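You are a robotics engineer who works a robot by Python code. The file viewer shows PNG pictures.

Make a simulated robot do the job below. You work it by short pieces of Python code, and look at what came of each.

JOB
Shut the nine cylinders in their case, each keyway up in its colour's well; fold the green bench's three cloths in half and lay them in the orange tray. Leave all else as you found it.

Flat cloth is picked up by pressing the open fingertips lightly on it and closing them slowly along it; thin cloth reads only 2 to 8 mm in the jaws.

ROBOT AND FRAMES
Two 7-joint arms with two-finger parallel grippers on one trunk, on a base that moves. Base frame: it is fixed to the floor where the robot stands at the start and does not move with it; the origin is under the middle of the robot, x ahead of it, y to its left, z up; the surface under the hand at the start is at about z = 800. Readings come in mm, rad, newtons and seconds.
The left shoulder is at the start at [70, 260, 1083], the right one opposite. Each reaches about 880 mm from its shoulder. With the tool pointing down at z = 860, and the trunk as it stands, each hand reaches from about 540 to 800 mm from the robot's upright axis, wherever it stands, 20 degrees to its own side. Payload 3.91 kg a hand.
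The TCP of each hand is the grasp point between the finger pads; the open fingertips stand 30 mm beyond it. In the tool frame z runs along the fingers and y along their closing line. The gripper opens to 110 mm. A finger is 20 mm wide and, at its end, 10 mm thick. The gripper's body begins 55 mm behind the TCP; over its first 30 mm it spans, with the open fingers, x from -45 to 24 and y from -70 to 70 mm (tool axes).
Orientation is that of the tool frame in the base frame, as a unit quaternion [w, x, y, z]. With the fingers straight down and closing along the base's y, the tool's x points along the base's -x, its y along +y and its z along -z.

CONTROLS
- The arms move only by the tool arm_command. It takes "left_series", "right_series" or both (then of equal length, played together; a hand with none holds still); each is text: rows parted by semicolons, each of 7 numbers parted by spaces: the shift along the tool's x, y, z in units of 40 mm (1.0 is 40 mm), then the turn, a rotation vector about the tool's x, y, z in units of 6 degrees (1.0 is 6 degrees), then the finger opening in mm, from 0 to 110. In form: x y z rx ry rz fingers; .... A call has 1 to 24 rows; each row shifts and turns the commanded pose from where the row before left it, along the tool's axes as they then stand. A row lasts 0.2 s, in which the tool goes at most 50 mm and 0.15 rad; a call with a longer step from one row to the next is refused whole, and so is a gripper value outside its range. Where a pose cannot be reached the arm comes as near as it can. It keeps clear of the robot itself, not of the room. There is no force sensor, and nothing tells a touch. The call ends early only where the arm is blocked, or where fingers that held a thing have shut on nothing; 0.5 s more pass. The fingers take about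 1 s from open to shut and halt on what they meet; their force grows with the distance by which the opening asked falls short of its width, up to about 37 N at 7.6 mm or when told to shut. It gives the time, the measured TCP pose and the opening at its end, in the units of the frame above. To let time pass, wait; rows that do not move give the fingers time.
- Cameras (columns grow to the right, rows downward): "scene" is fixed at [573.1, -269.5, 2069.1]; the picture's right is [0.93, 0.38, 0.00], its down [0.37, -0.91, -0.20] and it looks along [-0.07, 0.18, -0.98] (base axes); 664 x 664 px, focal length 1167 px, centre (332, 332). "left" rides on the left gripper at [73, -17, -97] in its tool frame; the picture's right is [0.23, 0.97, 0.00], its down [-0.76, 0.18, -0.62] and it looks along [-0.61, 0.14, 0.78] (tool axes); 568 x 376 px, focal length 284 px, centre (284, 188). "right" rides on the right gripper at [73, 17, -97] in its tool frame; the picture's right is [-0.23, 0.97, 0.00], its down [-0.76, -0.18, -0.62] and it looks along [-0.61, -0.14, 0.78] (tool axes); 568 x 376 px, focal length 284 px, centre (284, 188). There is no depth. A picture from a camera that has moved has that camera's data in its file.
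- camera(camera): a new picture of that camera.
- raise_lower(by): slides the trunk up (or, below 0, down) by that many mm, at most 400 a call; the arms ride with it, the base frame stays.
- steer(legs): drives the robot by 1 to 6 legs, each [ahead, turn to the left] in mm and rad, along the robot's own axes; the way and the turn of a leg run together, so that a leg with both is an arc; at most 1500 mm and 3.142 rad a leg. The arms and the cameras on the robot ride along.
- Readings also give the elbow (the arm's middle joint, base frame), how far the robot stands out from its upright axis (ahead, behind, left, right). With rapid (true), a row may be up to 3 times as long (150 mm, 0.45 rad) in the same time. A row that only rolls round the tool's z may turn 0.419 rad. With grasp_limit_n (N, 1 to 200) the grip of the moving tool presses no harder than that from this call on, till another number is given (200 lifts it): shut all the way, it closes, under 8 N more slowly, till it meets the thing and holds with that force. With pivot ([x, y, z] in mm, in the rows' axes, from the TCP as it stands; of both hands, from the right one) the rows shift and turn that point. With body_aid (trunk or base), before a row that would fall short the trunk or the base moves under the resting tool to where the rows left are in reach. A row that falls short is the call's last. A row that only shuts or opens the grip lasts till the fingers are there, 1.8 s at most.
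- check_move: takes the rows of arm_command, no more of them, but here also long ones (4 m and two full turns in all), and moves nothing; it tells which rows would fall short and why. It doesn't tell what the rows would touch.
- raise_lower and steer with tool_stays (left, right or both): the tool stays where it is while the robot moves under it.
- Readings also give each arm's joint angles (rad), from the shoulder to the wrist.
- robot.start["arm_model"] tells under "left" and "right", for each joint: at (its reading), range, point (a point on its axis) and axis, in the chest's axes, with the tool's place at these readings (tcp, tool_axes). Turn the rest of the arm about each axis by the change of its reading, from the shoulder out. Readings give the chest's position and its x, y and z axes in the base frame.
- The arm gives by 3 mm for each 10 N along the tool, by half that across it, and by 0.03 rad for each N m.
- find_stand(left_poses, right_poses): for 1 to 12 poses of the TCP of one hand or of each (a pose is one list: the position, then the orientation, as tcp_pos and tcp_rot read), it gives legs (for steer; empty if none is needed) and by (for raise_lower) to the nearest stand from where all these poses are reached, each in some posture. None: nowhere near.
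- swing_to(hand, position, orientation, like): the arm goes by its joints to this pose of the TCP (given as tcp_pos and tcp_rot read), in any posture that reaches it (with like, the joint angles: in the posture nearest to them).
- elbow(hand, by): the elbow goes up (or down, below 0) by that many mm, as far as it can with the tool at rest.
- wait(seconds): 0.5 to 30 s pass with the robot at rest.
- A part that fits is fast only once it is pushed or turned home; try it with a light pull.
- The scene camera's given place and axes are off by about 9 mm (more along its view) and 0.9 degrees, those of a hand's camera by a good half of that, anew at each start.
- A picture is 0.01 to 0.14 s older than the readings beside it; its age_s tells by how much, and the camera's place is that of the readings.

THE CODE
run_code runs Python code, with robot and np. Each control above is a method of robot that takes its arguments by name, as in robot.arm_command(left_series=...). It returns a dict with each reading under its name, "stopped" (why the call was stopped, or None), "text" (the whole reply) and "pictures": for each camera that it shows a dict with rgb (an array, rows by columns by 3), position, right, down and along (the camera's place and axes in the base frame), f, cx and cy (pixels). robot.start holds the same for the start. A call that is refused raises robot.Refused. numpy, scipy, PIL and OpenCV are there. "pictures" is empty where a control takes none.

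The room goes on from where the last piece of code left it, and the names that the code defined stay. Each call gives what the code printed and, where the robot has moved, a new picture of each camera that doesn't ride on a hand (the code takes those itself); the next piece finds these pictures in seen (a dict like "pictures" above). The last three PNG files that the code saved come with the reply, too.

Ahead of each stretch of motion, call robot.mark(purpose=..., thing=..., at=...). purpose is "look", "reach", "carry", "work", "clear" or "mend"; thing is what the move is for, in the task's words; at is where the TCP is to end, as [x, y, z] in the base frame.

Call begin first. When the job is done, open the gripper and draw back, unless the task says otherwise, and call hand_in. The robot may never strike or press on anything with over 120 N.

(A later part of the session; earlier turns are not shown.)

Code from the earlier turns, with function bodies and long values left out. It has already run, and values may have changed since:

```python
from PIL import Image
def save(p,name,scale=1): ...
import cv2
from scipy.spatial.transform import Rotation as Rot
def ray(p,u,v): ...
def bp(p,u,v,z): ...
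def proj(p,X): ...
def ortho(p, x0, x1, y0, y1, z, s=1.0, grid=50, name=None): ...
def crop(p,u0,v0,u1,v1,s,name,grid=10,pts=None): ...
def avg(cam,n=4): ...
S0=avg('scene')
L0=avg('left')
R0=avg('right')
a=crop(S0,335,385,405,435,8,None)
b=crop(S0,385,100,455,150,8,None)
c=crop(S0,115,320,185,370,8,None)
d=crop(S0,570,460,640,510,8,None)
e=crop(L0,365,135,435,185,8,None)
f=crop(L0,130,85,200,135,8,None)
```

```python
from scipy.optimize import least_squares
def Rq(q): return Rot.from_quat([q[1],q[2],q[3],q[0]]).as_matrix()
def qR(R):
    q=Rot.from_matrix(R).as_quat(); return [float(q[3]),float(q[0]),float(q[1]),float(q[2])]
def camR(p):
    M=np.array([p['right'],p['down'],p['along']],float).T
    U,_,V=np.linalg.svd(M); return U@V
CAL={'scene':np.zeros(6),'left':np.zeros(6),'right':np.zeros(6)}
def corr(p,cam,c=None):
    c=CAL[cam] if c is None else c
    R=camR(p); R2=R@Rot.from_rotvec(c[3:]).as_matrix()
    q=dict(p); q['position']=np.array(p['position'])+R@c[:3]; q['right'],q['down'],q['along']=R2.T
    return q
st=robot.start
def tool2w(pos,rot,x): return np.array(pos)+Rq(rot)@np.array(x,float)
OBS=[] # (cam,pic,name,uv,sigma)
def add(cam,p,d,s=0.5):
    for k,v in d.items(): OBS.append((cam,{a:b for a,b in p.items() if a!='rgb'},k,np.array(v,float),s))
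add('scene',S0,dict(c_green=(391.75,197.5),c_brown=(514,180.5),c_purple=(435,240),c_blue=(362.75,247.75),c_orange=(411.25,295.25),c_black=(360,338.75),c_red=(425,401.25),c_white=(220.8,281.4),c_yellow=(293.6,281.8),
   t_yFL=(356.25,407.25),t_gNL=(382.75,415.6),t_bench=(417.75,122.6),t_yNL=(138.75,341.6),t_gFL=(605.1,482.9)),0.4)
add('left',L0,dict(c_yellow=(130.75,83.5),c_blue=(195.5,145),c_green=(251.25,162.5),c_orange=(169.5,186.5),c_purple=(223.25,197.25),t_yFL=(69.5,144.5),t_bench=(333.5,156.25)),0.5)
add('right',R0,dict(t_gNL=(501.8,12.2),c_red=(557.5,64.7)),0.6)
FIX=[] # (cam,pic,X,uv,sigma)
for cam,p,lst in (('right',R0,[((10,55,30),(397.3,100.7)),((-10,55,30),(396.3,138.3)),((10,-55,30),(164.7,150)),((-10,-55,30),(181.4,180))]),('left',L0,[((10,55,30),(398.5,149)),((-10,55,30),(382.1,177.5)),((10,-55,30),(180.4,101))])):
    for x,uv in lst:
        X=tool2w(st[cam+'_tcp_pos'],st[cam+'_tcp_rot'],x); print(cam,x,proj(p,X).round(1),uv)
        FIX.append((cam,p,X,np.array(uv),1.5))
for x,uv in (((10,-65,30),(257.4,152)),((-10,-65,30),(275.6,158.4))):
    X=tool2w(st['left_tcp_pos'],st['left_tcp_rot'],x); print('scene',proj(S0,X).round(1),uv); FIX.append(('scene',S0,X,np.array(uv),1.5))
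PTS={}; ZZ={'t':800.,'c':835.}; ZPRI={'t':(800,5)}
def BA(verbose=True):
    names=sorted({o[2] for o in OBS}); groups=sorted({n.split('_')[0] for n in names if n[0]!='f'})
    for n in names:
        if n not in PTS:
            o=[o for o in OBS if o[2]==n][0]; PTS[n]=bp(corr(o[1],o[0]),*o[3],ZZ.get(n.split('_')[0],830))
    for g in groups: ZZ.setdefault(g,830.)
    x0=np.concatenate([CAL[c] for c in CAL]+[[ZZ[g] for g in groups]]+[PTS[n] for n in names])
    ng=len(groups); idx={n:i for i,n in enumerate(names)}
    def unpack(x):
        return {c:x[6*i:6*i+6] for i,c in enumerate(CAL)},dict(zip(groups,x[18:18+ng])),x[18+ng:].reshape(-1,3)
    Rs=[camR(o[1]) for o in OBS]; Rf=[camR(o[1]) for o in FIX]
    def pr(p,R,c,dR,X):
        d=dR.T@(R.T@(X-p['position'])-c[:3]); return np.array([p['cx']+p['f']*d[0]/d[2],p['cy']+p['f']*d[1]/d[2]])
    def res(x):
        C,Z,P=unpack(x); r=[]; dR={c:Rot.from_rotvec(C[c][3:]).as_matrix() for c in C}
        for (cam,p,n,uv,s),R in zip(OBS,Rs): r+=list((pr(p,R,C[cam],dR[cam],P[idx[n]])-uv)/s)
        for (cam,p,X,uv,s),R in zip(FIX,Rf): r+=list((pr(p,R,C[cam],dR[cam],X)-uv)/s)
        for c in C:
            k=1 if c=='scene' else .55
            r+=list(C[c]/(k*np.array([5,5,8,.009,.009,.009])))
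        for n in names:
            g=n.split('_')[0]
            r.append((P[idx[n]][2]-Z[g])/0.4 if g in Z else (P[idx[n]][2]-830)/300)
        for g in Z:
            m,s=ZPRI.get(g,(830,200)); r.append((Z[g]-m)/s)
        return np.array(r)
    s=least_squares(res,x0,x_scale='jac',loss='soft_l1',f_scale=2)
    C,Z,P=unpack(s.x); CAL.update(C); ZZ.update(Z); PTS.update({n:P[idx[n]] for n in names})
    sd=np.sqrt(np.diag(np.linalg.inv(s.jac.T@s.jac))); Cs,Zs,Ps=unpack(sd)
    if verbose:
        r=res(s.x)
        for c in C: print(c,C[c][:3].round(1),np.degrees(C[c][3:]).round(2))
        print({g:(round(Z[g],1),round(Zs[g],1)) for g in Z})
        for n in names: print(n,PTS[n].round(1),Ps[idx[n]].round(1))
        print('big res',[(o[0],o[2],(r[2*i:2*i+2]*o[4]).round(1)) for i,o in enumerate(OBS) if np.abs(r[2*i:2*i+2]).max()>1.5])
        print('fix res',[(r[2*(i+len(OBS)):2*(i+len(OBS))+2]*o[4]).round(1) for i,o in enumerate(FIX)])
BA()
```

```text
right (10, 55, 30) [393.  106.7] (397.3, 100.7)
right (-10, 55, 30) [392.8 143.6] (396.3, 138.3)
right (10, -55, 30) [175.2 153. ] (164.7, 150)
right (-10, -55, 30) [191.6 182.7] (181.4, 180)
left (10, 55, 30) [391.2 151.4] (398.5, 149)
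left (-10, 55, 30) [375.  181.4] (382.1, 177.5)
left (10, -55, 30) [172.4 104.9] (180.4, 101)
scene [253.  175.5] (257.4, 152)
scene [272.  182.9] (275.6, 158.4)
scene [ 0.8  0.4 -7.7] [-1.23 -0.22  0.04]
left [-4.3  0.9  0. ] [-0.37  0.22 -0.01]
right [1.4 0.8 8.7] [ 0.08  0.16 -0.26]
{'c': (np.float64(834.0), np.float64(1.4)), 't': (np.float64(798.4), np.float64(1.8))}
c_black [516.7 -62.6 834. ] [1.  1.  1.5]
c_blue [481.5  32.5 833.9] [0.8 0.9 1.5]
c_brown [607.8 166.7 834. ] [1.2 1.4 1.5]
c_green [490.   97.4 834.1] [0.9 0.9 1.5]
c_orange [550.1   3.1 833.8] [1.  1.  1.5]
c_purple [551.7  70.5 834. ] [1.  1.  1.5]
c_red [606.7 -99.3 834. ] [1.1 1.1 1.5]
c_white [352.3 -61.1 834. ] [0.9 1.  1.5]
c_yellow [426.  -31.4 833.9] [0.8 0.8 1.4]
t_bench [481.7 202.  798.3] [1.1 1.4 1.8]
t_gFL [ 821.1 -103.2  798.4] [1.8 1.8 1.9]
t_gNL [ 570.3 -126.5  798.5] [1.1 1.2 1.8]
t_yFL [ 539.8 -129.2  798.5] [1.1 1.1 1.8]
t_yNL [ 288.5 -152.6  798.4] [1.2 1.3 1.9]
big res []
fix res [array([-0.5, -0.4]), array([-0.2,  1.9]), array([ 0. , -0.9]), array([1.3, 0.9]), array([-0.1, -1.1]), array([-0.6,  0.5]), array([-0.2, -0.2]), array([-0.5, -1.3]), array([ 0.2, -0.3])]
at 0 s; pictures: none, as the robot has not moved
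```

```python
add('scene',S0,dict(lid_NL=(478.75,205.75),lid_FL=(630.75,245.25),lid_FR=(595.75,395),lid_NR=(440.75,353.5),t_caseNR=(436.25,361.25),t_caseFR=(585.75,400.75),tab_L=(450.25,255),tab_R=(439.5,298)),0.5)
add('left',L0,dict(lid_NL=(256.5,231.75),t_caseNL=(257.75,204),tab_L=(210.5,214.5),tab_R=(171,212.5)),0.7)
BA()
for a,b in (('lid_NL','lid_NR'),('lid_NL','lid_FL'),('lid_NR','lid_FR'),('lid_FL','lid_FR'),('tab_L','tab_R')):
    d=PTS[b]-PTS[a]; print(a,b,np.linalg.norm(d).round(1),np.degrees(np.arctan2(d[1],d[0])).round(1))
ortho(corr(S0,'scene'),200,900,-450,300,ZZ['t'],1.6,name='s.png')
ortho(corr(R0,'right'),400,900,-950,0,ZZ['t'],1.4,name='r.png');
crop(L0,130,180,280,250,8,'l.png');
```

```text
scene [ 1.1 -0.4 -9.2] [-1.26 -0.23 -0.01]
left [-4.3  0.9  0.3] [-0.34  0.21  0.02]
right [1.4 0.7 8.7] [ 0.06  0.16 -0.24]
{'c': (np.float64(833.9), np.float64(1.4)), 'lid': (np.float64(856.0), np.float64(2.2)), 't': (np.float64(798.3), np.float64(1.8)), 'tab': (np.float64(847.7), np.float64(1.7))}
c_black [516.7 -62.5 833.9] [1.  1.  1.5]
c_blue [481.4  32.6 833.9] [0.8 0.9 1.5]
c_brown [607.7 167.1 833.9] [1.2 1.3 1.5]
c_green [489.8  97.5 834. ] [0.9 0.9 1.5]
c_orange [550.1   3.2 833.8] [1.  1.  1.5]
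c_purple [551.6  70.7 834. ] [1.  1.  1.5]
c_red [606.9 -99.1 833.9] [1.1 1.1 1.5]
c_white [352.2 -61.2 833.9] [0.9 1.  1.5]
c_yellow [425.9 -31.3 833.8] [0.8 0.8 1.4]
lid_FL [749.1 139.1 856. ] [1.6 1.7 2.2]
lid_FR [770.  -27.7 856. ] [1.6 1.6 2.2]
lid_NL [581.9 118.8 856. ] [1.1 1.3 2.1]
lid_NR [602.9 -48.4 856. ] [1.1 1.2 2.2]
t_bench [481.5 202.2 798.2] [1.1 1.4 1.8]
t_caseFR [771.2 -26.4 798.3] [1.7 1.7 1.8]
t_caseNL [585.8 119.3 798.3] [2.1 1.6 1.8]
t_caseNR [602.8 -47.9 798.3] [1.2 1.3 1.8]
t_gFL [ 821.6 -102.9  798.3] [1.8 1.8 1.8]
t_gNL [ 570.4 -126.4  798.3] [1.1 1.2 1.8]
t_yFL [ 539.8 -129.2  798.3] [1.1 1.1 1.8]
t_yNL [ 288.4 -152.9  798.3] [1.2 1.3 1.8]
tab_L [573.1  57.8 847.7] [1.1 1.1 1.7]
tab_R [579.9   8.9 847.8] [1.1 1.1 1.7]
big res [('left', 'lid_NL', array([-1.5, -0.6]))]
fix res [array([-0.5, -0.4]), array([-0.2,  1.8]), array([ 0. , -0.9]), array([1.3, 0.9]), array([ 0.1, -1.1]), array([-0.5,  0.6]), array([-0.3, -0.2]), array([-0.3, -1. ]), array([0.4, 0. ])]
lid_NL lid_NR 168.6 -82.9
lid_NL lid_FL 168.4 6.9
lid_NR lid_FR 168.3 7.1
lid_FL lid_FR 168.1 -82.9
tab_L tab_R 49.4 -82.2
at 0 s; pictures: s.png, r.png, l.png
```

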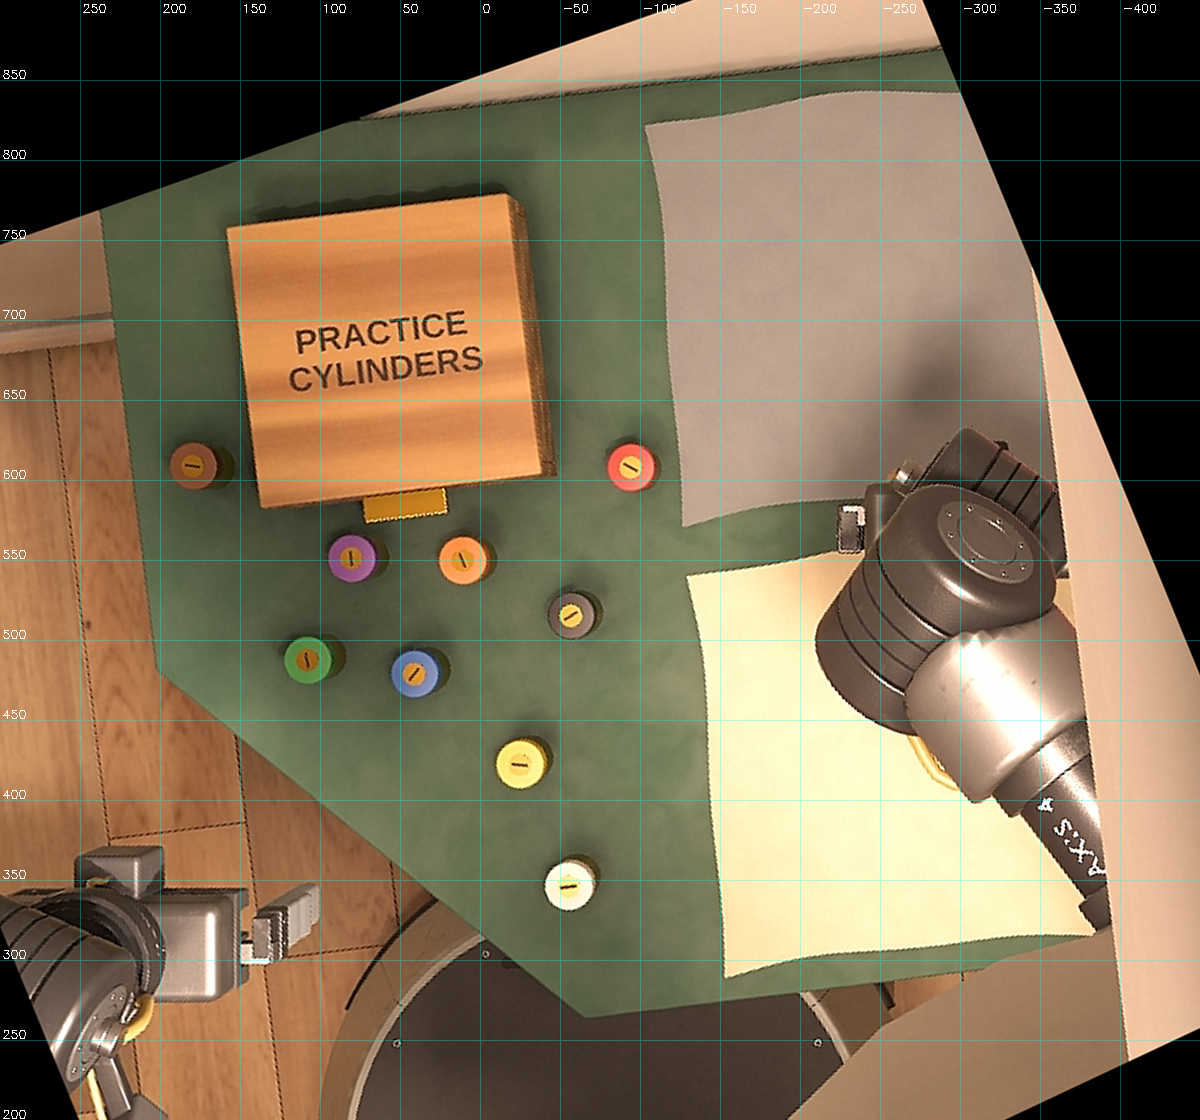

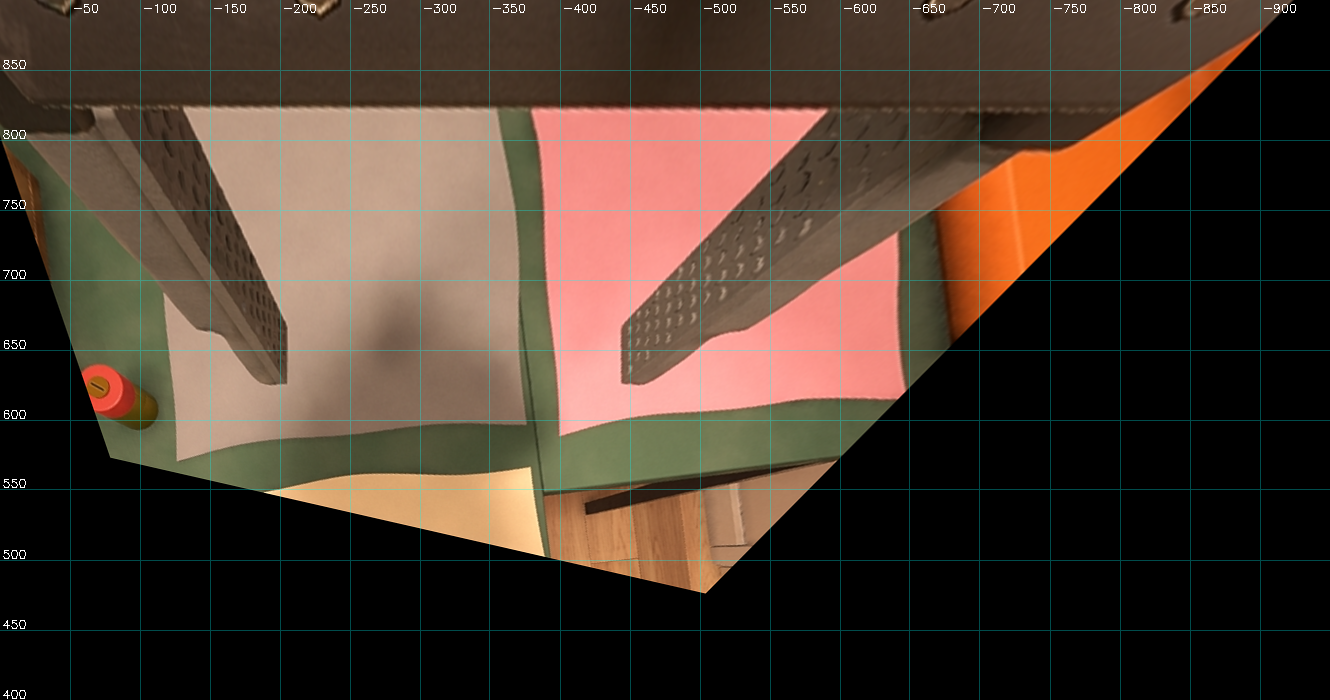

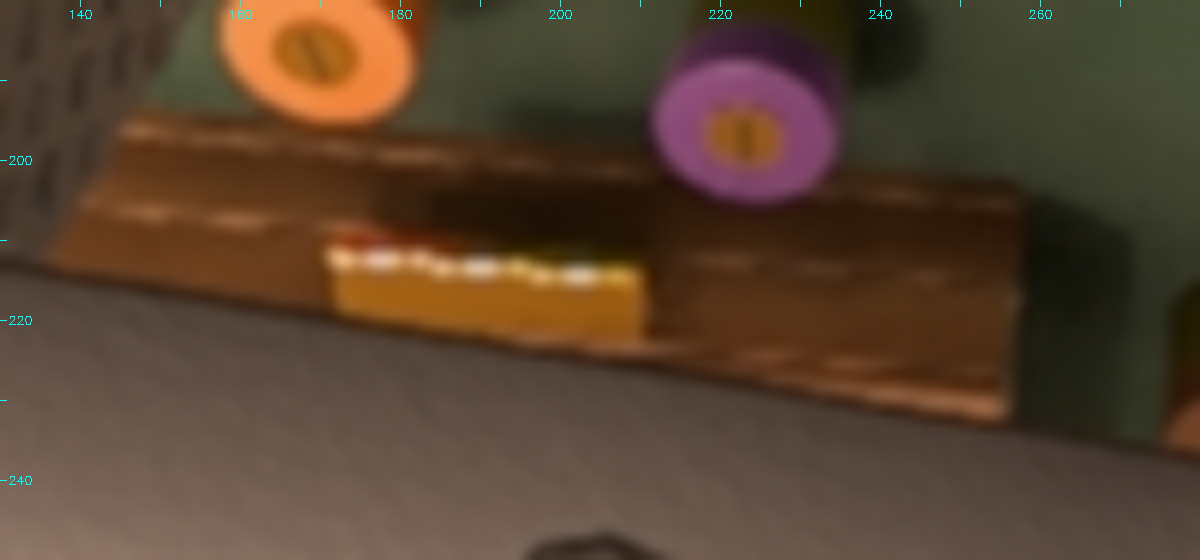

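```python
from scipy.spatial.transform import Slerp
STATE={k:v for k,v in robot.start.items() if k not in('pictures','arm_model')}
CMD={h:[np.array(STATE[h+'_tcp_pos'],float),Rq(STATE[h+'_tcp_rot']),110.] for h in('left','right')}
RD=np.diag([-1.,1,-1])
def ori(yaw=0,tilt=0,roll=0):
    # yaw about z; tilt>0: fingers lean to point forward (along the yawed x); roll>0: fingers lean to point left
    return Rot.from_euler('z',yaw,degrees=True).as_matrix()@Rot.from_euler('x',roll,degrees=True).as_matrix()@Rot.from_euler('y',-tilt,degrees=True).as_matrix()@RD
def meas(h): return np.array(STATE[h+'_tcp_pos'],float),Rq(STATE[h+'_tcp_rot'])
def rows_of(p,R,poses):
    out=[]
    for (p2,R2,g) in poses:
        d=R.T@(np.asarray(p2,float)-p)/40; w=Rot.from_matrix(R.T@R2).as_rotvec()/np.radians(6)
        out.append(' '.join('%.4f'%v for v in list(d)+list(w))+' %.1f'%g); p,R=np.asarray(p2,float),R2
    return '; '.join(out)
def chk(h,poses):
    r=robot.check_move(**{h+'_series':rows_of(CMD[h][0],CMD[h][1],poses)}); return r['text']
AM=robot.start['arm_model']
def FK(h,q,full=False):
    m=AM[h]; R=np.eye(3); t=np.zeros(3); pts=[]; axs=[]
    for i in range(7):
        a=np.array(m['axis'][i]); a=a/np.linalg.norm(a); c=np.array(m['point'][i])
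        pts.append(R@c+t); axs.append(R@a)
        Ri=Rot.from_rotvec(a*(q[i]-m['at'][i])).as_matrix()
        t=R@(c-Ri@c)+t; R=R@Ri
    p=R@np.array(m['tcp'])+t; Rt=R@np.array(m['tool_axes']).T
    return (p,Rt,np.array(pts),np.array(axs)) if full else (p,Rt)
def IK(h,p,R,q0,chest=None,w=0.5):
    cp,cR=chest if chest else (np.array(STATE['chest position']),np.array(STATE['chest axes']).T)
    pl=cR.T@(np.asarray(p)-cp); Rl=cR.T@R; rg=np.array(AM[h]['range']); q0=np.clip(q0,rg[:,0]+.021,rg[:,1]-.021)
    def f(q):
        a,B=FK(h,q); return np.concatenate([a-pl,200*Rot.from_matrix(B@Rl.T).as_rotvec(),w*(q-q0)])
    s=least_squares(f,q0,bounds=(rg[:,0]+.02,rg[:,1]-.02)); return s.x,np.linalg.norm(s.fun[:6])
print(ori(0,30)[:,2])
for n in [k for k in PTS if k.startswith('c_')]:
    for h in('left','right'):
      for tilt in (0,20):
        p=PTS[n]+[0,0,15]; q,e=IK(h,p,ori(7,tilt),np.array(STATE[h+'_joint angles']))
        print(n,h,tilt,q.round(2),round(e,1),'|',chk(h,[(p+[0,0,80],ori(7,tilt),50),(p,ori(7,tilt),50)])[:230])
```

```text
[ 0.5        0.        -0.8660254]
c_black left 0 [ 2.05 -0.3  -2.3   1.42 -0.74  0.58 -2.8 ] 0.0 | every row is in reach
c_black left 20 [ 2.13 -0.36 -2.28  1.63 -0.82  0.17 -2.62] 0.0 | every row is in reach
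c_black right 0 [ 1.88  0.12 -1.96  1.66 -1.2   0.27  2.98] 0.0 | every row is in reach
c_black right 20 [ 1.66  0.24 -1.62  1.85 -1.45 -0.23  2.98] 21.1 | right hand would fall short: row 1, 2 (row 1: joint 5, 7 at its end (1 is at the shoulder); short by 64.0 mm and 0.087 rad; another posture of the arm reaches the last pose; with body_aid the robot looks for a place from which the
c_blue left 0 [ 2.1  -0.05 -2.27  1.8  -0.77  0.37 -2.78] 0.0 | every row is in reach
c_blue left 20 [ 2.16 -0.15 -2.27  1.99 -0.85 -0.04 -2.56] 0.0 | every row is in reach
c_blue right 0 [ 1.73 -0.09 -1.7   1.47 -1.45  0.19  2.98] 8.9 | right hand would fall short: row 1, 2 (row 1: joint 5, 7 at its end (1 is at the shoulder); short by 61.0 mm and 0.017 rad; another posture of the arm reaches the last pose; with body_aid the robot looks for a place from which the
c_blue right 20 [ 1.65 -0.01 -1.61  1.67 -1.45 -0.17  2.98] 42.3 | right hand would fall short: row 1, 2 (row 1: joint 5, 7 at its end (1 is at the shoulder); short by 168.0 mm and 0.175 rad; the last pose is in reach with the trunk moved by 100.0 mm; with body_aid the robot looks for a place fro
c_brown left 0 [ 2.1   0.1  -2.55  1.57 -0.64  0.45 -2.98] 35.9 | left hand would fall short: row 1, 2 (row 1: joint 3, 7 at its end (1 is at the shoulder); short by 88.0 mm and 0.035 rad; another posture of the arm reaches the last pose; with body_aid the robot looks for a place from which the 
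c_brown left 20 [ 2.13  0.1  -2.55  1.76 -0.66  0.04 -2.98] 10.3 | left hand would fall short: row 1, 2 (row 1: joint 3, 7 at its end (1 is at the shoulder); short by 20.0 mm and 0.017 rad; another posture of the arm reaches the last pose; with body_aid the robot looks for a place from which the 
c_brown right 0 [ 1.77 -0.38 -2.    0.83 -1.09  0.43  2.78] 52.9 | right hand would fall short: row 1, 2 (row 1: the arm would meet the robot's body; short by 109.0 mm and 0.017 rad; no clear posture reaches the last pose from here; it does with the tool turned by [0.419, -0.314, 0.0] rad about t
c_brown right 20 [ 1.59 -0.38 -1.53  0.8  -1.34 -0.31  2.58] 21.7 | right hand would fall short: row 1, 2 (row 1: joint 2 at its end (1 is at the shoulder); short by 41.0 mm and 0.035 rad; no clear posture reaches the last pose from here; it does with the tool turned by [0.244, 0.035, 0.087] rad a
c_green left 0 [ 2.11  0.09 -2.32  1.88 -0.77  0.33 -2.88] 0.0 | every row is in reach
c_green left 20 [ 2.15  0.02 -2.32  2.09 -0.85 -0.11 -2.66] 0.0 | every row is in reach
c_green right 0 [ 1.77 -0.28 -1.78  1.25 -1.38  0.26  2.98] 0.0 | right hand would fall short: row 1 (row 1: the arm would meet the other arm; short by 21.0 mm and 0.0 rad; another posture of the arm reaches the last pose; with body_aid the robot looks for a place from which the rows are in reac
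c_green right 20 [ 1.67 -0.22 -1.64  1.42 -1.45 -0.16  2.98] 31.3 | right hand would fall short: row 1, 2 (row 1: joint 5, 7 at its end (1 is at the shoulder); short by 204.0 mm and 0.175 rad; the last pose is in reach with the trunk moved by 100.0 mm; with body_aid the robot looks for a place fro
c_orange left 0 [ 2.05 -0.17 -2.36  1.45 -0.74  0.56 -2.92] 0.0 | every row is in reach
c_orange left 20 [ 2.11 -0.2  -2.33  1.69 -0.8   0.11 -2.74] 0.0 | every row is in reach
c_orange right 0 [ 1.89 -0.1  -2.05  1.35 -1.13  0.42  2.92] 0.0 | every row is in reach
c_orange right 20 [ 1.67  0.03 -1.64  1.59 -1.45 -0.24  2.98] 5.4 | right hand would fall short: row 1, 2 (row 1: joint 5, 7 at its end (1 is at the shoulder); short by 22.0 mm and 0.035 rad; another posture of the arm reaches the last pose; with body_aid the robot looks for a place from which the
c_purple left 0 [ 2.07 -0.02 -2.39  1.59 -0.73  0.49 -2.98] 0.0 | every row is in reach
c_purple left 20 [ 2.11 -0.04 -2.36  1.82 -0.8   0.02 -2.81] 0.0 | every row is in reach
c_purple right 0 [ 1.87 -0.29 -2.08  1.11 -1.14  0.52  2.89] 0.0 | every row is in reach
c_purple right 20 [ 1.67 -0.15 -1.65  1.38 -1.44 -0.23  2.98] 0.0 | every row is in reach
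c_red left 0 [ 1.92 -0.38 -2.41  0.98 -0.73  0.75 -2.98] 21.9 | left hand would fall short: row 1, 2 (row 1: the arm would meet the robot's body; short by 50.0 mm and 0.017 rad; no clear posture reaches the last pose from here; it does with the base 100.0 mm ahead and 0.0 to the left; it does 
c_red left 20 [ 1.92 -0.38 -2.23  1.14 -0.97  0.25 -2.98] 9.5 | left hand would fall short: row 1, 2 (row 1: the arm would meet the robot's body; short by 24.0 mm and 0.017 rad; another posture of the arm reaches the last pose; with body_aid the robot looks for a place from which the rows are 
c_red right 0 [ 1.89  0.06 -2.16  1.28 -1.11  0.46  2.68] 0.0 | every row is in reach
c_red right 20 [ 1.92  0.19 -2.11  1.65 -0.99 -0.03  2.9 ] 0.0 | every row is in reach
c_white left 0 [ 2.15 -0.29 -2.06  1.97 -0.76  0.28 -2.35] 0.0 | every row is in reach
c_white left 20 [ 1.98 -0.38 -1.82  2.06 -1.33 -0.04 -2.17] 0.0 | every row is in reach
c_white right 0 [ 1.64  0.24 -1.59  2.02 -1.45  0.24  2.98] 78.2 | right hand would fall short: row 1, 2 (row 1: joint 5, 7 at its end (1 is at the shoulder); short by 176.0 mm and 0.07 rad; another posture of the arm reaches the last pose; with body_aid the robot looks for a place from which the
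c_white right 20 [ 1.48  0.41 -1.43  2.3  -1.45 -0.2   2.98] 104.4 | right hand would fall short: row 1, 2 (row 1: joint 5, 7 at its end (1 is at the shoulder); short by 201.0 mm and 0.227 rad; another posture of the arm reaches the last pose; with body_aid the robot looks for a place from which th
c_yellow left 0 [ 2.11 -0.19 -2.17  1.84 -0.77  0.35 -2.58] 0.0 | every row is in reach
c_yellow left 20 [ 2.21 -0.34 -2.17  2.   -0.87  0.01 -2.35] 0.0 | every row is in reach
c_yellow right 0 [ 1.7   0.11 -1.66  1.77 -1.45  0.22  2.98] 40.4 | right hand would fall short: row 1, 2 (row 1: joint 5, 7 at its end (1 is at the shoulder); short by 127.0 mm and 0.052 rad; another posture of the arm reaches the last pose; with body_aid the robot looks for a place from which th
c_yellow right 20 [ 1.6   0.23 -1.54  2.01 -1.45 -0.18  2.98] 70.6 | right hand would fall short: row 1, 2 (row 1: joint 5, 7 at its end (1 is at the shoulder); short by 167.0 mm and 0.192 rad; another posture of the arm reaches the last pose; with body_aid the robot looks for a place from which th
at 0 s; pictures: scene
```

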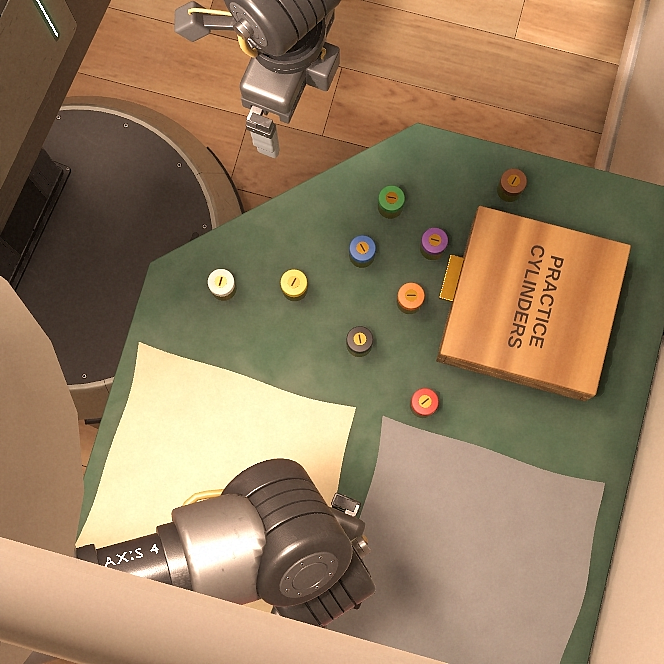

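```python
CY=7.0; e1=np.array([np.cos(np.radians(CY)),np.sin(np.radians(CY)),0]); e2=np.array([-e1[1],e1[0],0]); ez=np.array([0,0,1.])
CC=np.mean([PTS['lid_'+k] for k in('NL','NR','FL','FR')],0); CC[2]=0; print(CC)
def cf(a,b,z): return CC+a*e1+b*e2+z*ez
def ok(h,poses):
    t=chk(h,poses); return t.startswith('every'),t
for h in('left','right'):
  for yaw in (-10,7,25,45):
    for tilt in (15,25,35):
        s=''
        for a in(-50,0,50):
            for b in(50,0,-50):
                p=cf(a,b,850); o,t=ok(h,[(p+[-40,0,70],ori(yaw,tilt),50),(p,ori(yaw,tilt),50)]); s+='O' if o else '.'
            s+=' '
        print(h,yaw,tilt,s)
HZ=826
def lidpt(a,z,th,b=0):
    # point of the lid (a along e1 from the case centre, height z when shut) at opening angle th
    da,dz=a-84,z-HZ; c,s=np.cos(np.radians(th)),np.sin(np.radians(th))
    return cf(84+da*c+dz*s,b,HZ-da*s+dz*c)
for h in('left','right'):
  for t0,t1 in((50,45),(55,40),(50,35),(55,55)):
    P=[]
    for th in np.linspace(0,100,11):
        R=ori(7,t0+(t1-t0)*th/100); P.append((lidpt(-95,846,th)-26*R[:,2],R,50))
    print(h,t0,t1,ok(h,[(P[0][0]-60*P[0][1][:,2],P[0][1],70)]+P)[1][:300])
```

```text
[675.96961225  45.45046575   0.        ]
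left -10 15 ... ... ... 
left -10 25 ... ... ... 
left -10 35 ..O ... ... 
left 7 15 OOO ... ... 
left 7 25 OOO OOO ... 
left 7 35 OOO OOO ... 
left 25 15 OOO OOO ... 
left 25 25 OOO OOO OO. 
left 25 35 OOO OOO OO. 
left 45 15 OOO OO. ... 
left 45 25 OOO OO. O.. 
left 45 35 OO. OO. O.. 
right -10 15 ... .OO ... 
right -10 25 ... .OO ..O 
right -10 35 ... ... .OO 
right 7 15 OOO .OO ... 
right 7 25 OOO OOO .OO 
right 7 35 ... OOO OOO 
right 25 15 OOO .OO ..O 
right 25 25 OOO OOO .OO 
right 25 35 OOO OOO OOO 
right 45 15 OOO OOO ..O 
right 45 25 OOO OOO OOO 
right 45 35 OOO OOO OOO 
left 50 45 left hand would fall short: row 11, 12 (row 11: joint 3, 7 at its end (1 is at the shoulder); short by 29.0 mm and 0.017 rad; another posture of the arm reaches the last pose; with body_aid the robot looks for a place from which the rows are in reach)
left 55 40 left hand would fall short: row 10, 11, 12 (row 10: joint 3, 7 at its end (1 is at the shoulder); short by 5.0 mm and 0.0 rad; another posture of the arm reaches the last pose; with body_aid the robot looks for a place from which the rows are in reach)
left 50 35 left hand would fall short: row 10, 11, 12 (row 10: joint 3, 7 at its end (1 is at the shoulder); short by 20.0 mm and 0.017 rad; another posture of the arm reaches the last pose; with body_aid the robot looks for a place from which the rows are in reach)
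left 55 55 left hand would fall short: row 12 (row 12: joint 3, 7 at its end (1 is at the shoulder); short by 33.0 mm and 0.0 rad; another posture of the arm reaches the last pose; with body_aid the robot looks for a place from which the rows are in reach)
right 50 45 right hand would fall short: row 1, 2, 3, 4, 5, 6, 12 (row 1: joint 5, 7 at its end (1 is at the shoulder); short by 196.0 mm and 0.506 rad; another posture of the arm reaches the last pose; with body_aid the robot looks for a place from which the rows are in reach)
right 55 40 right hand would fall short: row 1, 2, 3, 4, 5, 6, 12 (row 1: joint 5, 7 at its end (1 is at the shoulder); short by 207.0 mm and 0.593 rad; another posture of the arm reaches the last pose; with body_aid the robot looks for a place from which the rows are in reach)
right 50 35 right hand would fall short: row 1, 2, 3, 4, 5, 6, 11, 12 (row 1: joint 5, 7 at its end (1 is at the shoulder); short by 196.0 mm and 0.506 rad; the last pose is in reach with the trunk moved by 50.0 mm; with body_aid the robot looks for a place from which the rows are in reach)
right 55 55 right hand would fall short: row 1, 2, 3, 4, 5, 6, 7 (row 1: joint 5, 7 at its end (1 is at the shoulder); short by 207.0 mm and 0.593 rad; another posture of the arm reaches the last pose; with body_aid the robot looks for a place from which the rows are in reach)
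at 0 s; pictures: scene
```

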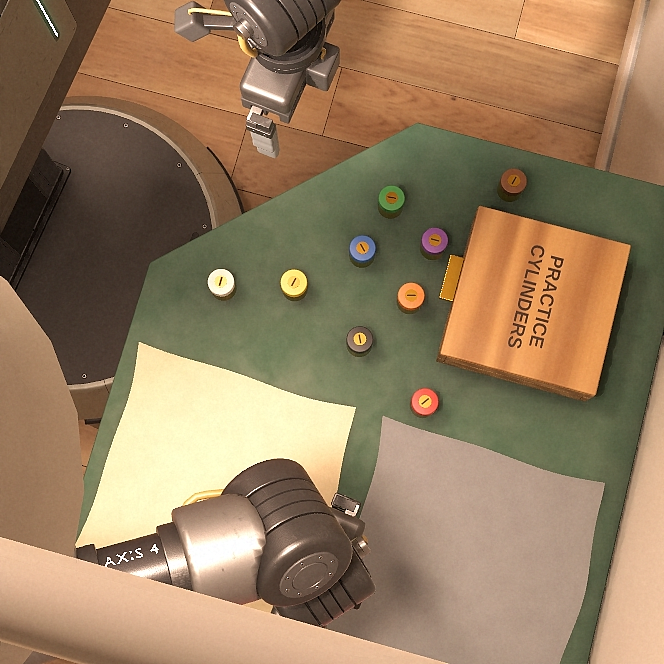

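```python
def base_now():
    b=STATE['robot x, y, heading']; return np.array([b[0],b[1],0.]),b[2]
def virt(poses,psi,xy=None,dz=0):
    # poses as they would lie to the robot if it stood at (xy,psi) with the trunk raised by dz
    b,h0=base_now(); nb=b if xy is None else np.array([xy[0],xy[1],0.])
    M=Rot.from_euler('z',h0-np.radians(psi)).as_matrix()
    return [(b+M@(np.asarray(p)-nb)-[0,0,dz],M@R,g) for p,R,g in poses]
def lidarc(t0,t1,thm=100,n=11):
    P=[]
    for th in np.linspace(0,thm,n):
        R=ori(CY,t0+(t1-t0)*th/100); P.append((lidpt(-95,846,th)-26*R[:,2],R,50))
    return P
cols=['purple','orange','blue','green','black','yellow','white','red','brown']
import time
t=time.time()
for psi in (-15,-25,-35):
  for dz in (0,-60):
    h='left'; yaw,tilt=7,22
    s=''
    for a in(-50,0,50):
        for b in(50,0,-50):
            p=cf(a,b,850); o,_=ok(h,virt([(p+[-40,0,70],ori(yaw,tilt),50),(p,ori(yaw,tilt),50)],psi,dz=dz)); s+='O' if o else '.'
        s+=' '
    s+='| '
    for c in cols:
        p=PTS['c_'+c]+[0,0,15]; o,_=ok(h,virt([(p+[0,0,70],ori(yaw,tilt),50),(p,ori(yaw,tilt),50)],psi,dz=dz)); s+='O' if o else '.'
    s+=' | '
    for t0,t1 in((50,45),(55,40),(45,45)):
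        P=lidarc(t0,t1); s+='O' if ok(h,virt([(P[0][0]-60*P[0][1][:,2],P[0][1],70)]+P,psi,dz=dz))[0] else '.'
    print(psi,dz,s)
print(time.time()-t)
```

```text
-15 0 OOO OOO ... | OOOOOOOOO | ...
-15 -60 OOO OOO ... | OOOOOOOOO | ...
-25 0 OOO OOO ..O | OOO.OOOOO | ...
-25 -60 OOO OOO ..O | OOO.OOOOO | ...
-35 0 OOO OOO ..O | OO..O..OO | ...
-35 -60 OOO OOO ..O | OO..O..OO | ...
7.758780241012573
at 0 s; pictures: scene
```

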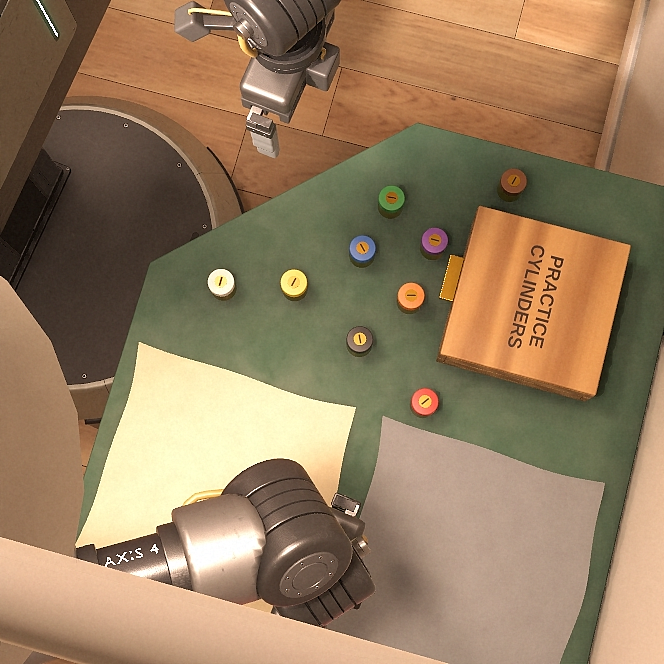

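```python
for psi in (-15,-25):
    for yaw in (7,20,35):
      for b in (50,0,-50):
        p=cf(50,b,850); print(psi,yaw,b,ok('left',virt([(p+[-40,0,70],ori(yaw,25),50),(p,ori(yaw,25),50)],psi))[1][:130])
    for t0,t1 in((50,45),(45,45)):
        P=lidarc(t0,t1); print(psi,t0,t1,ok('left',virt([(P[0][0]-60*P[0][1][:,2],P[0][1],70)]+P,psi))[1][:200])
P=lidarc(50,45)
poses=[P[0],P[5],P[10]]+[(cf(50,b,850),ori(7,22),0) for b in(50,-50)]+[(PTS['c_'+c]+[0,0,15],ori(7,22),0) for c in('white','red','brown','green')]
r=robot.find_stand(left_poses=[list(map(float,p))+qR(R) for p,R,g in poses]); print(r['text'])
```

```text
-15 7 50 left hand would fall short: row 2 (row 2: joint 3, 7 at its end (1 is at the shoulder); short by 71.0 mm and 0.0 rad; another post
-15 7 0 left hand would fall short: row 2 (row 2: joint 3, 7 at its end (1 is at the shoulder); short by 21.0 mm and 0.0 rad; another post
-15 7 -50 every row is in reach
-15 20 50 every row is in reach
-15 20 0 every row is in reach
-15 20 -50 every row is in reach
-15 35 50 every row is in reach
-15 35 0 every row is in reach
-15 35 -50 every row is in reach
-15 50 45 left hand would fall short: row 11, 12 (row 11: joint 3, 7 at its end (1 is at the shoulder); short by 9.0 mm and 0.0 rad; another posture of the arm reaches the last pose; with body_aid the robot loo
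-15 45 45 left hand would fall short: row 11, 12 (row 11: joint 3, 7 at its end (1 is at the shoulder); short by 12.0 mm and 0.0 rad; another posture of the arm reaches the last pose; with body_aid the robot lo
-25 7 50 left hand would fall short: row 2 (row 2: joint 3, 7 at its end (1 is at the shoulder); short by 51.0 mm and 0.017 rad; another po
-25 7 0 every row is in reach
-25 7 -50 every row is in reach
-25 20 50 every row is in reach
-25 20 0 every row is in reach
-25 20 -50 every row is in reach
-25 35 50 every row is in reach
-25 35 0 every row is in reach
-25 35 -50 every row is in reach
-25 50 45 left hand would fall short: row 1, 12 (row 1: joint 3, 4 at its end (1 is at the shoulder); short by 46.0 mm and 0.244 rad; another posture of the arm reaches the last pose; with body_aid the robot lo
-25 45 45 left hand would fall short: row 12 (row 12: joint 3, 7 at its end (1 is at the shoulder); short by 33.0 mm and 0.0 rad; another posture of the arm reaches the last pose; with body_aid the robot looks 
legs: [[0.0, -0.524]]
by: 100.0
at 0 s; pictures: scene
```

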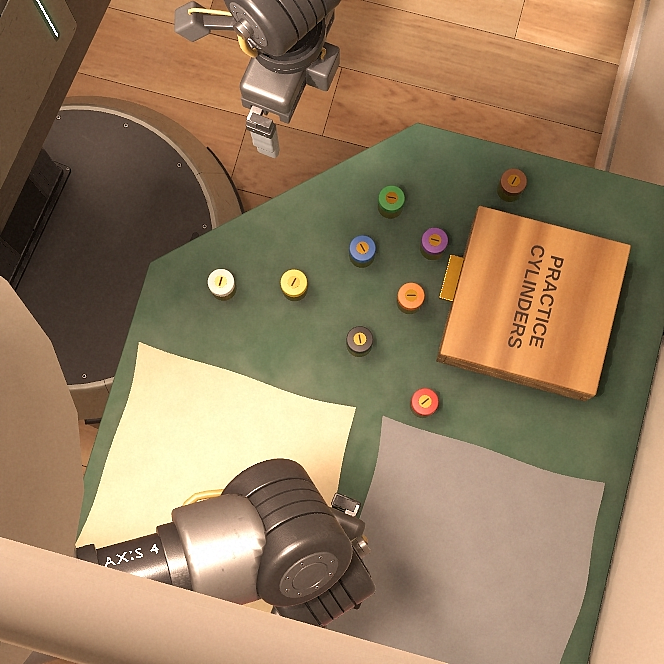

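```python
FL=np.diag([-1.,-1,1])
def orf(yaw=0,tilt=0,roll=0): return ori(yaw,tilt,roll)@FL
def pre(h):
    p=CMD[h][0]; return [(p,ori(90),110),(p,ori(170),110)]
def lidarcf(t0,t1,thm=100,n=11):
    return [(p,R@FL,g) for p,R,g in lidarc(t0,t1,thm,n)]
for psi,dz in ((0,0),(-10,0),(-15,0),(-20,0),(-15,50),(-20,50),(-25,100)):
  for yaw,tilt in ((7,25),(7,35)):
    h='left'
    s=''
    for a in(-50,0,50):
        for b in(50,0,-50):
            p=cf(a,b,850); o,_=ok(h,pre(h)+virt([(p+[-20,0,70],orf(yaw,tilt),50),(p,orf(yaw,tilt),50)],psi,dz=dz)); s+='O' if o else '.'
        s+=' '
    s+='| '
    for c in cols:
        p=PTS['c_'+c]+[0,0,15]; o,_=ok(h,pre(h)+virt([(p+[0,0,70],orf(yaw,tilt),50),(p,orf(yaw,tilt),50)],psi,dz=dz)); s+='O' if o else '.'
    s+=' | '
    for t0,t1 in((50,50),(55,45),(45,45),(40,50)):
        P=lidarcf(t0,t1); s+='O' if ok(h,pre(h)+virt([(P[0][0]+[-20,0,60],P[0][1],70)]+P,psi,dz=dz))[0] else '.'
    print(psi,dz,yaw,tilt,s)
```

```text
0 0 7 25 OOO OOO OOO | OOOOOO.OO | OOOO
0 0 7 35 OOO OOO OOO | OOOOOO.OO | OOOO
-10 0 7 25 OOO OOO OOO | OOOOOOOOO | OOOO
-10 0 7 35 OOO OOO OOO | OOOOOO.OO | OOOO
-15 0 7 25 OOO OOO OOO | OOOOOOOOO | OOOO
-15 0 7 35 OOO OOO OOO | OOOOOO.OO | OOOO
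-20 0 7 25 OOO OOO OOO | OOOOOOOOO | OOOO
-20 0 7 35 OOO OOO OOO | OOO.OO.OO | OOOO
-15 50 7 25 OOO OOO OOO | OOOOOOOOO | OOOO
-15 50 7 35 OOO OOO OOO | OOOOOO.OO | OOOO
-20 50 7 25 OOO OOO OOO | OOOOOOOOO | O.OO
-20 50 7 35 OOO OOO OOO | OOO.OO.OO | O.OO
-25 100 7 25 OOO OOO OOO | OOO.OOOOO | ..OO
-25 100 7 35 OOO OOO OOO | OOO.OO.OO | ..OO
at 0 s; pictures: scene
```

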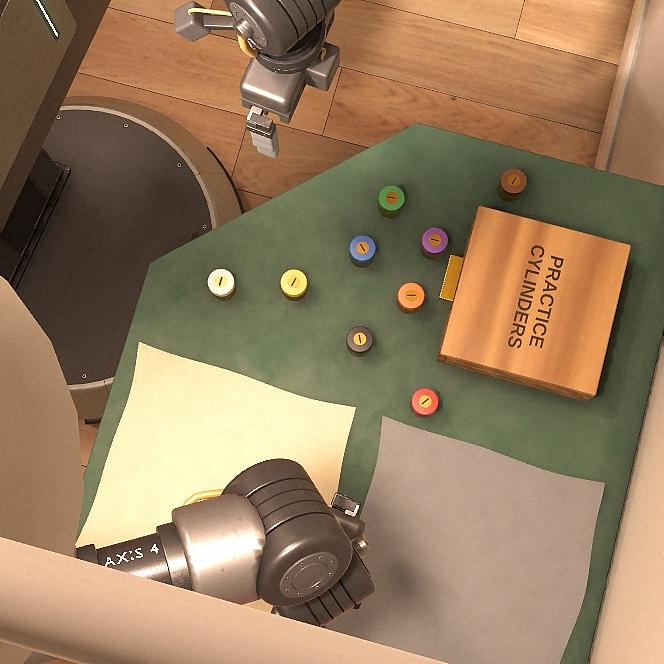

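```python
def upd(r):
    for k,v in r.items():
        if k not in('pictures','text'): STATE[k]=v
def sync(h):
    p,R=meas(h); CMD[h][0]=p; CMD[h][1]=R
def play(L=None,Rr=None,quiet=False,**kw):
    d={h:P for h,P in(('left',L),('right',Rr)) if P}
    n=max(len(P) for P in d.values())
    for h in d: d[h]=list(d[h])+[d[h][-1]]*(n-len(d[h]))
    for i in range(0,n,24):
        a={h+'_series':rows_of(CMD[h][0],CMD[h][1],P[i:i+24]) for h,P in d.items()}
        r=robot.arm_command(**a,**kw); upd(r)
        for h,P in d.items():
            p,R,g=P[i:i+24][-1]; CMD[h]=[np.array(p,float),R,g]
        if r['stopped']:
            print('STOPPED',r['stopped']); print(r['text'])
            for h in d: sync(h)
            return r
    if not quiet:
        for h in d:
            p,R=meas(h); print(h,'t',STATE['clock'],'pos',p,'err',(p-CMD[h][0]).round(1),'rot',np.degrees(Rot.from_matrix(R@CMD[h][1].T).as_rotvec()).round(2),'grip',STATE[h+'_grip_width'],'q',np.round(STATE[h+'_joint angles'],2))
    return r
def slerp(R0,R1,t): return R0@Rot.from_rotvec(t*Rot.from_matrix(R0.T@R1).as_rotvec()).as_matrix()
def bez(P,t):
    P=[np.asarray(p,float) for p in P]
    while len(P)>1: P=[a*(1-t)+b*t for a,b in zip(P[:-1],P[1:])]
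    return P[0]
def timed(f,v=42.,w=0.135,v0=18.,v1=12.,acc=14.):
    # f(t)->(p,R,g), t in 0..1; rows with eased speed (mm per row)
    T=np.linspace(0,1,201); Q=[f(t) for t in T]
    ds=np.array([max(np.linalg.norm(b[0]-a[0]),np.linalg.norm(Rot.from_matrix(a[1].T@b[1]).as_rotvec())*v/w,1e-4) for a,b in zip(Q[:-1],Q[1:])])
    s=np.concatenate([[0],np.cumsum(ds)]); sm=(s[1:]+s[:-1])/2
    vel=np.minimum(v,np.minimum(np.sqrt((v0*.6)**2+2*acc*sm),np.sqrt((v1*.6)**2+2*acc*(s[-1]-sm))))
    tt=np.concatenate([[0],np.cumsum(ds/vel)]); n=max(1,int(np.ceil(tt[-1])))
    return [f(float(np.interp(tt[-1]*(i+1)/n,tt,T))) for i in range(n)]
def sm(t,a=0,b=1):
    x=np.clip((t-a)/(b-a),0,1); return x*x*(3-2*x)
def curve(start,ctrl,end,R1=None,g1=None,ra=(0,1),ga=(0,1),**kw):
    p0,R0,g0=start; R1=R0 if R1 is None else R1; g1=g0 if g1 is None else g1
    P=[p0]+list(ctrl)+[end]
    lin=lambda t,a,b: float(np.clip((t-a)/(b-a),0,1))
    return timed(lambda t:(bez(P,t),slerp(R0,R1,lin(t,*ra)),g0+(g1-g0)*lin(t,*ga)),**kw)
def snap(cam,n=3):
    return corr(avg(cam,n),cam)
# split line of the case
Lc=corr(L0,'left'); d=ray(Lc,250,215.3); o=Lc['position']; t=(-84-(o-CC)@e1)/(d@e1); print('split',o+t*d)
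for v in (203.2,205.3,227.5,231.3):
    d=ray(Lc,250,v); t=(-84-(o-CC)@e1)/(d@e1); print(v,o+t*d)
Rg=orf(CY,55); pinch=lidpt(-95,845.5,0); Pg=pinch-26*Rg[:,2]; Ppre=Pg-38*Rg[:,2]+[0,0,6]
p0=CMD['left'][0].copy()
def f(t):
    R=Rot.from_euler('z',CY*t,degrees=True).as_matrix()@Rot.from_euler('y',-55*sm(t,0.15,1),degrees=True).as_matrix()@Rot.from_euler('z',180*t,degrees=True).as_matrix()@RD
    return (bez([p0,p0+[70,-30,-10],Ppre+[-25,0,55],Ppre],t),R,110-40*sm(t,.3,.9))
P=timed(f,w=0.147,v0=40,v1=30,acc=25); print(len(P),np.abs(P[-1][1]-Rg).max(),Ppre)
print(chk('left',P[:24]))
```

```text
split [583.43246389 109.8422994  826.78803309]
203.2 [583.70428852 107.62846541 801.7080599 ]
205.3 [583.65523443 108.02797893 806.23404897]
227.5 [583.18275103 111.87604741 849.82785705]
231.3 [583.1094608  112.47294847 856.59000023]
24 1.249000902703301e-16 [529.64277045  27.48378874 888.20889193]
every row is in reach
at 0 s; pictures: scene
```

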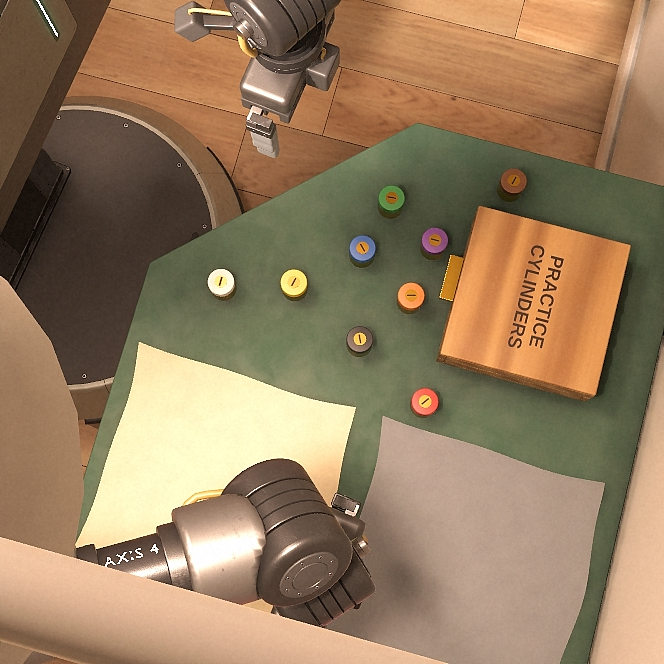

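```python
def mark(purpose,thing,at): robot.mark(purpose=purpose,thing=thing,at=[float(round(v,1)) for v in at])
mark('reach',"the case's lid tab",Pg)
r=play(P); print(r['text'])
L1=avg('left'); save(L1,'l.png',2)
Lc=corr(L1,'left')
crop(L1,0,0,568,376,2.2,'l.png',grid=20,pts=[proj(Lc,PTS[k]) for k in PTS]);
```

```text
left t 5.3 pos [529.6  27.4 888.4] err [-0.  -0.1  0.2] rot [-0.12 -0.04  0.18] grip 70.0 q [ 2.09 -0.35 -2.25  2.04 -1.37 -0.52  0.99]
clock: 5.3
left_tcp_pos: [529.6, 27.4, 888.4]
left_tcp_rot: [-0.028, 0.885, 0.056, 0.461]
left_grip_width: 70.0
left_joint angles: [2.089, -0.351, -2.248, 2.035, -1.37, -0.515, 0.988]
left_elbow: [381.0, 107.0, 1239.0]
right_tcp_pos: [569.3, -303.9, 968.5]
right_tcp_rot: [-0.001, 0.0, 1.0, 0.0]
right_grip_width: 110.0
right_joint angles: [2.204, 0.51, -2.236, 1.564, -1.255, 0.546, 2.527]
right_elbow: [357.0, -424.0, 1271.0]
left joints allow a turn about the tool's z of: [0.175, -1.92]
trunk travel left (down, up): [-593.0, 347.0]
robot x, y, heading: [3.4, 1.0, 0.002]
stands out: [620.0, 280.0, 330.0, 510.0]
chest position: [0.2, -0.3, 1083.6]
chest axes: [[1.0, 0.0, -0.0001], [0.0, 1.0, 0.0003], [0.0001, -0.0003, 1.0]]
at 5 s; pictures: scene, l.png
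```

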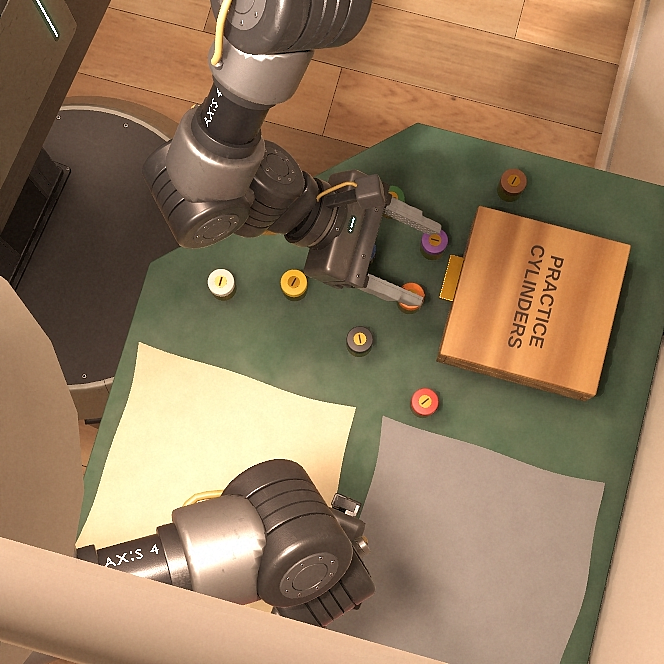

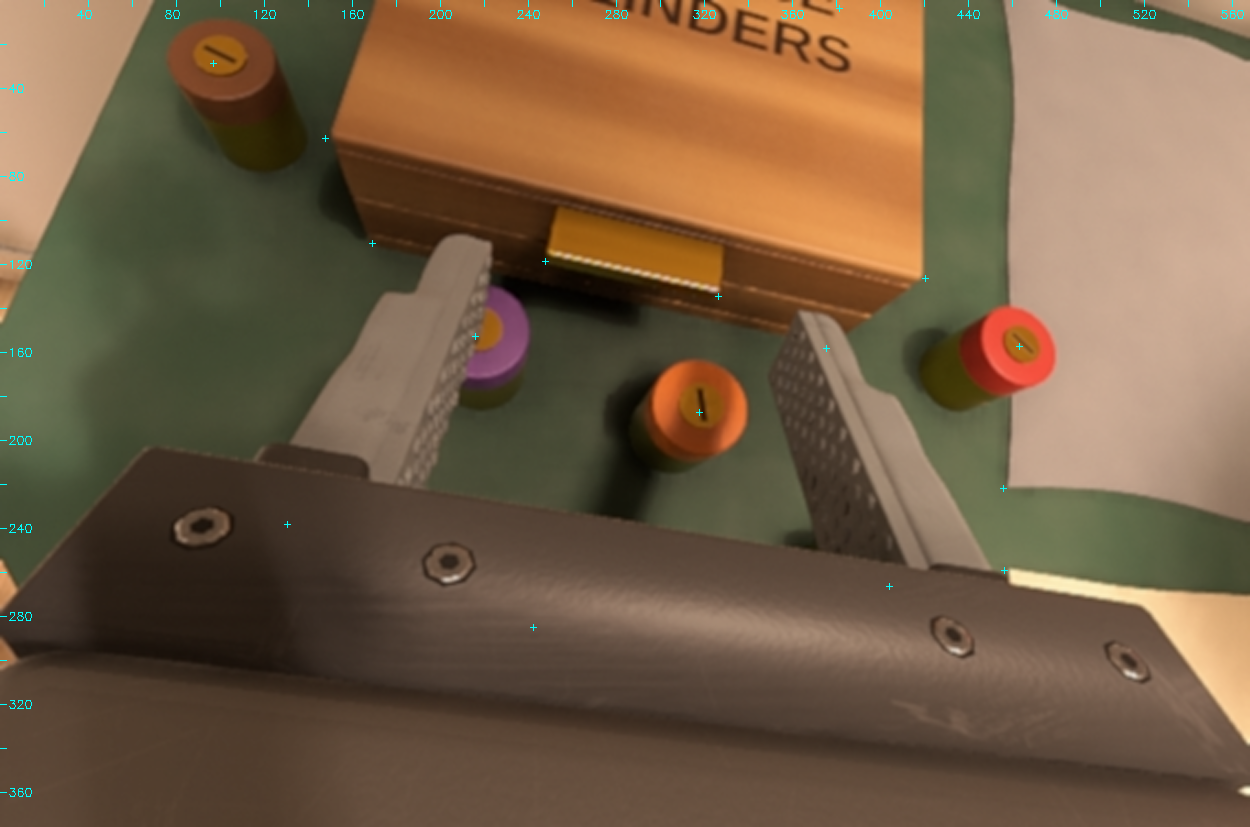

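```python
S1=avg('scene')
crop(L1,70,0,270,170,6,'l.png'); crop(L1,290,100,490,270,6,'l2.png'); crop(S1,350,180,480,320,8,'s.png');
```

```text
at 5 s; pictures: l.png, l2.png, s.png
```

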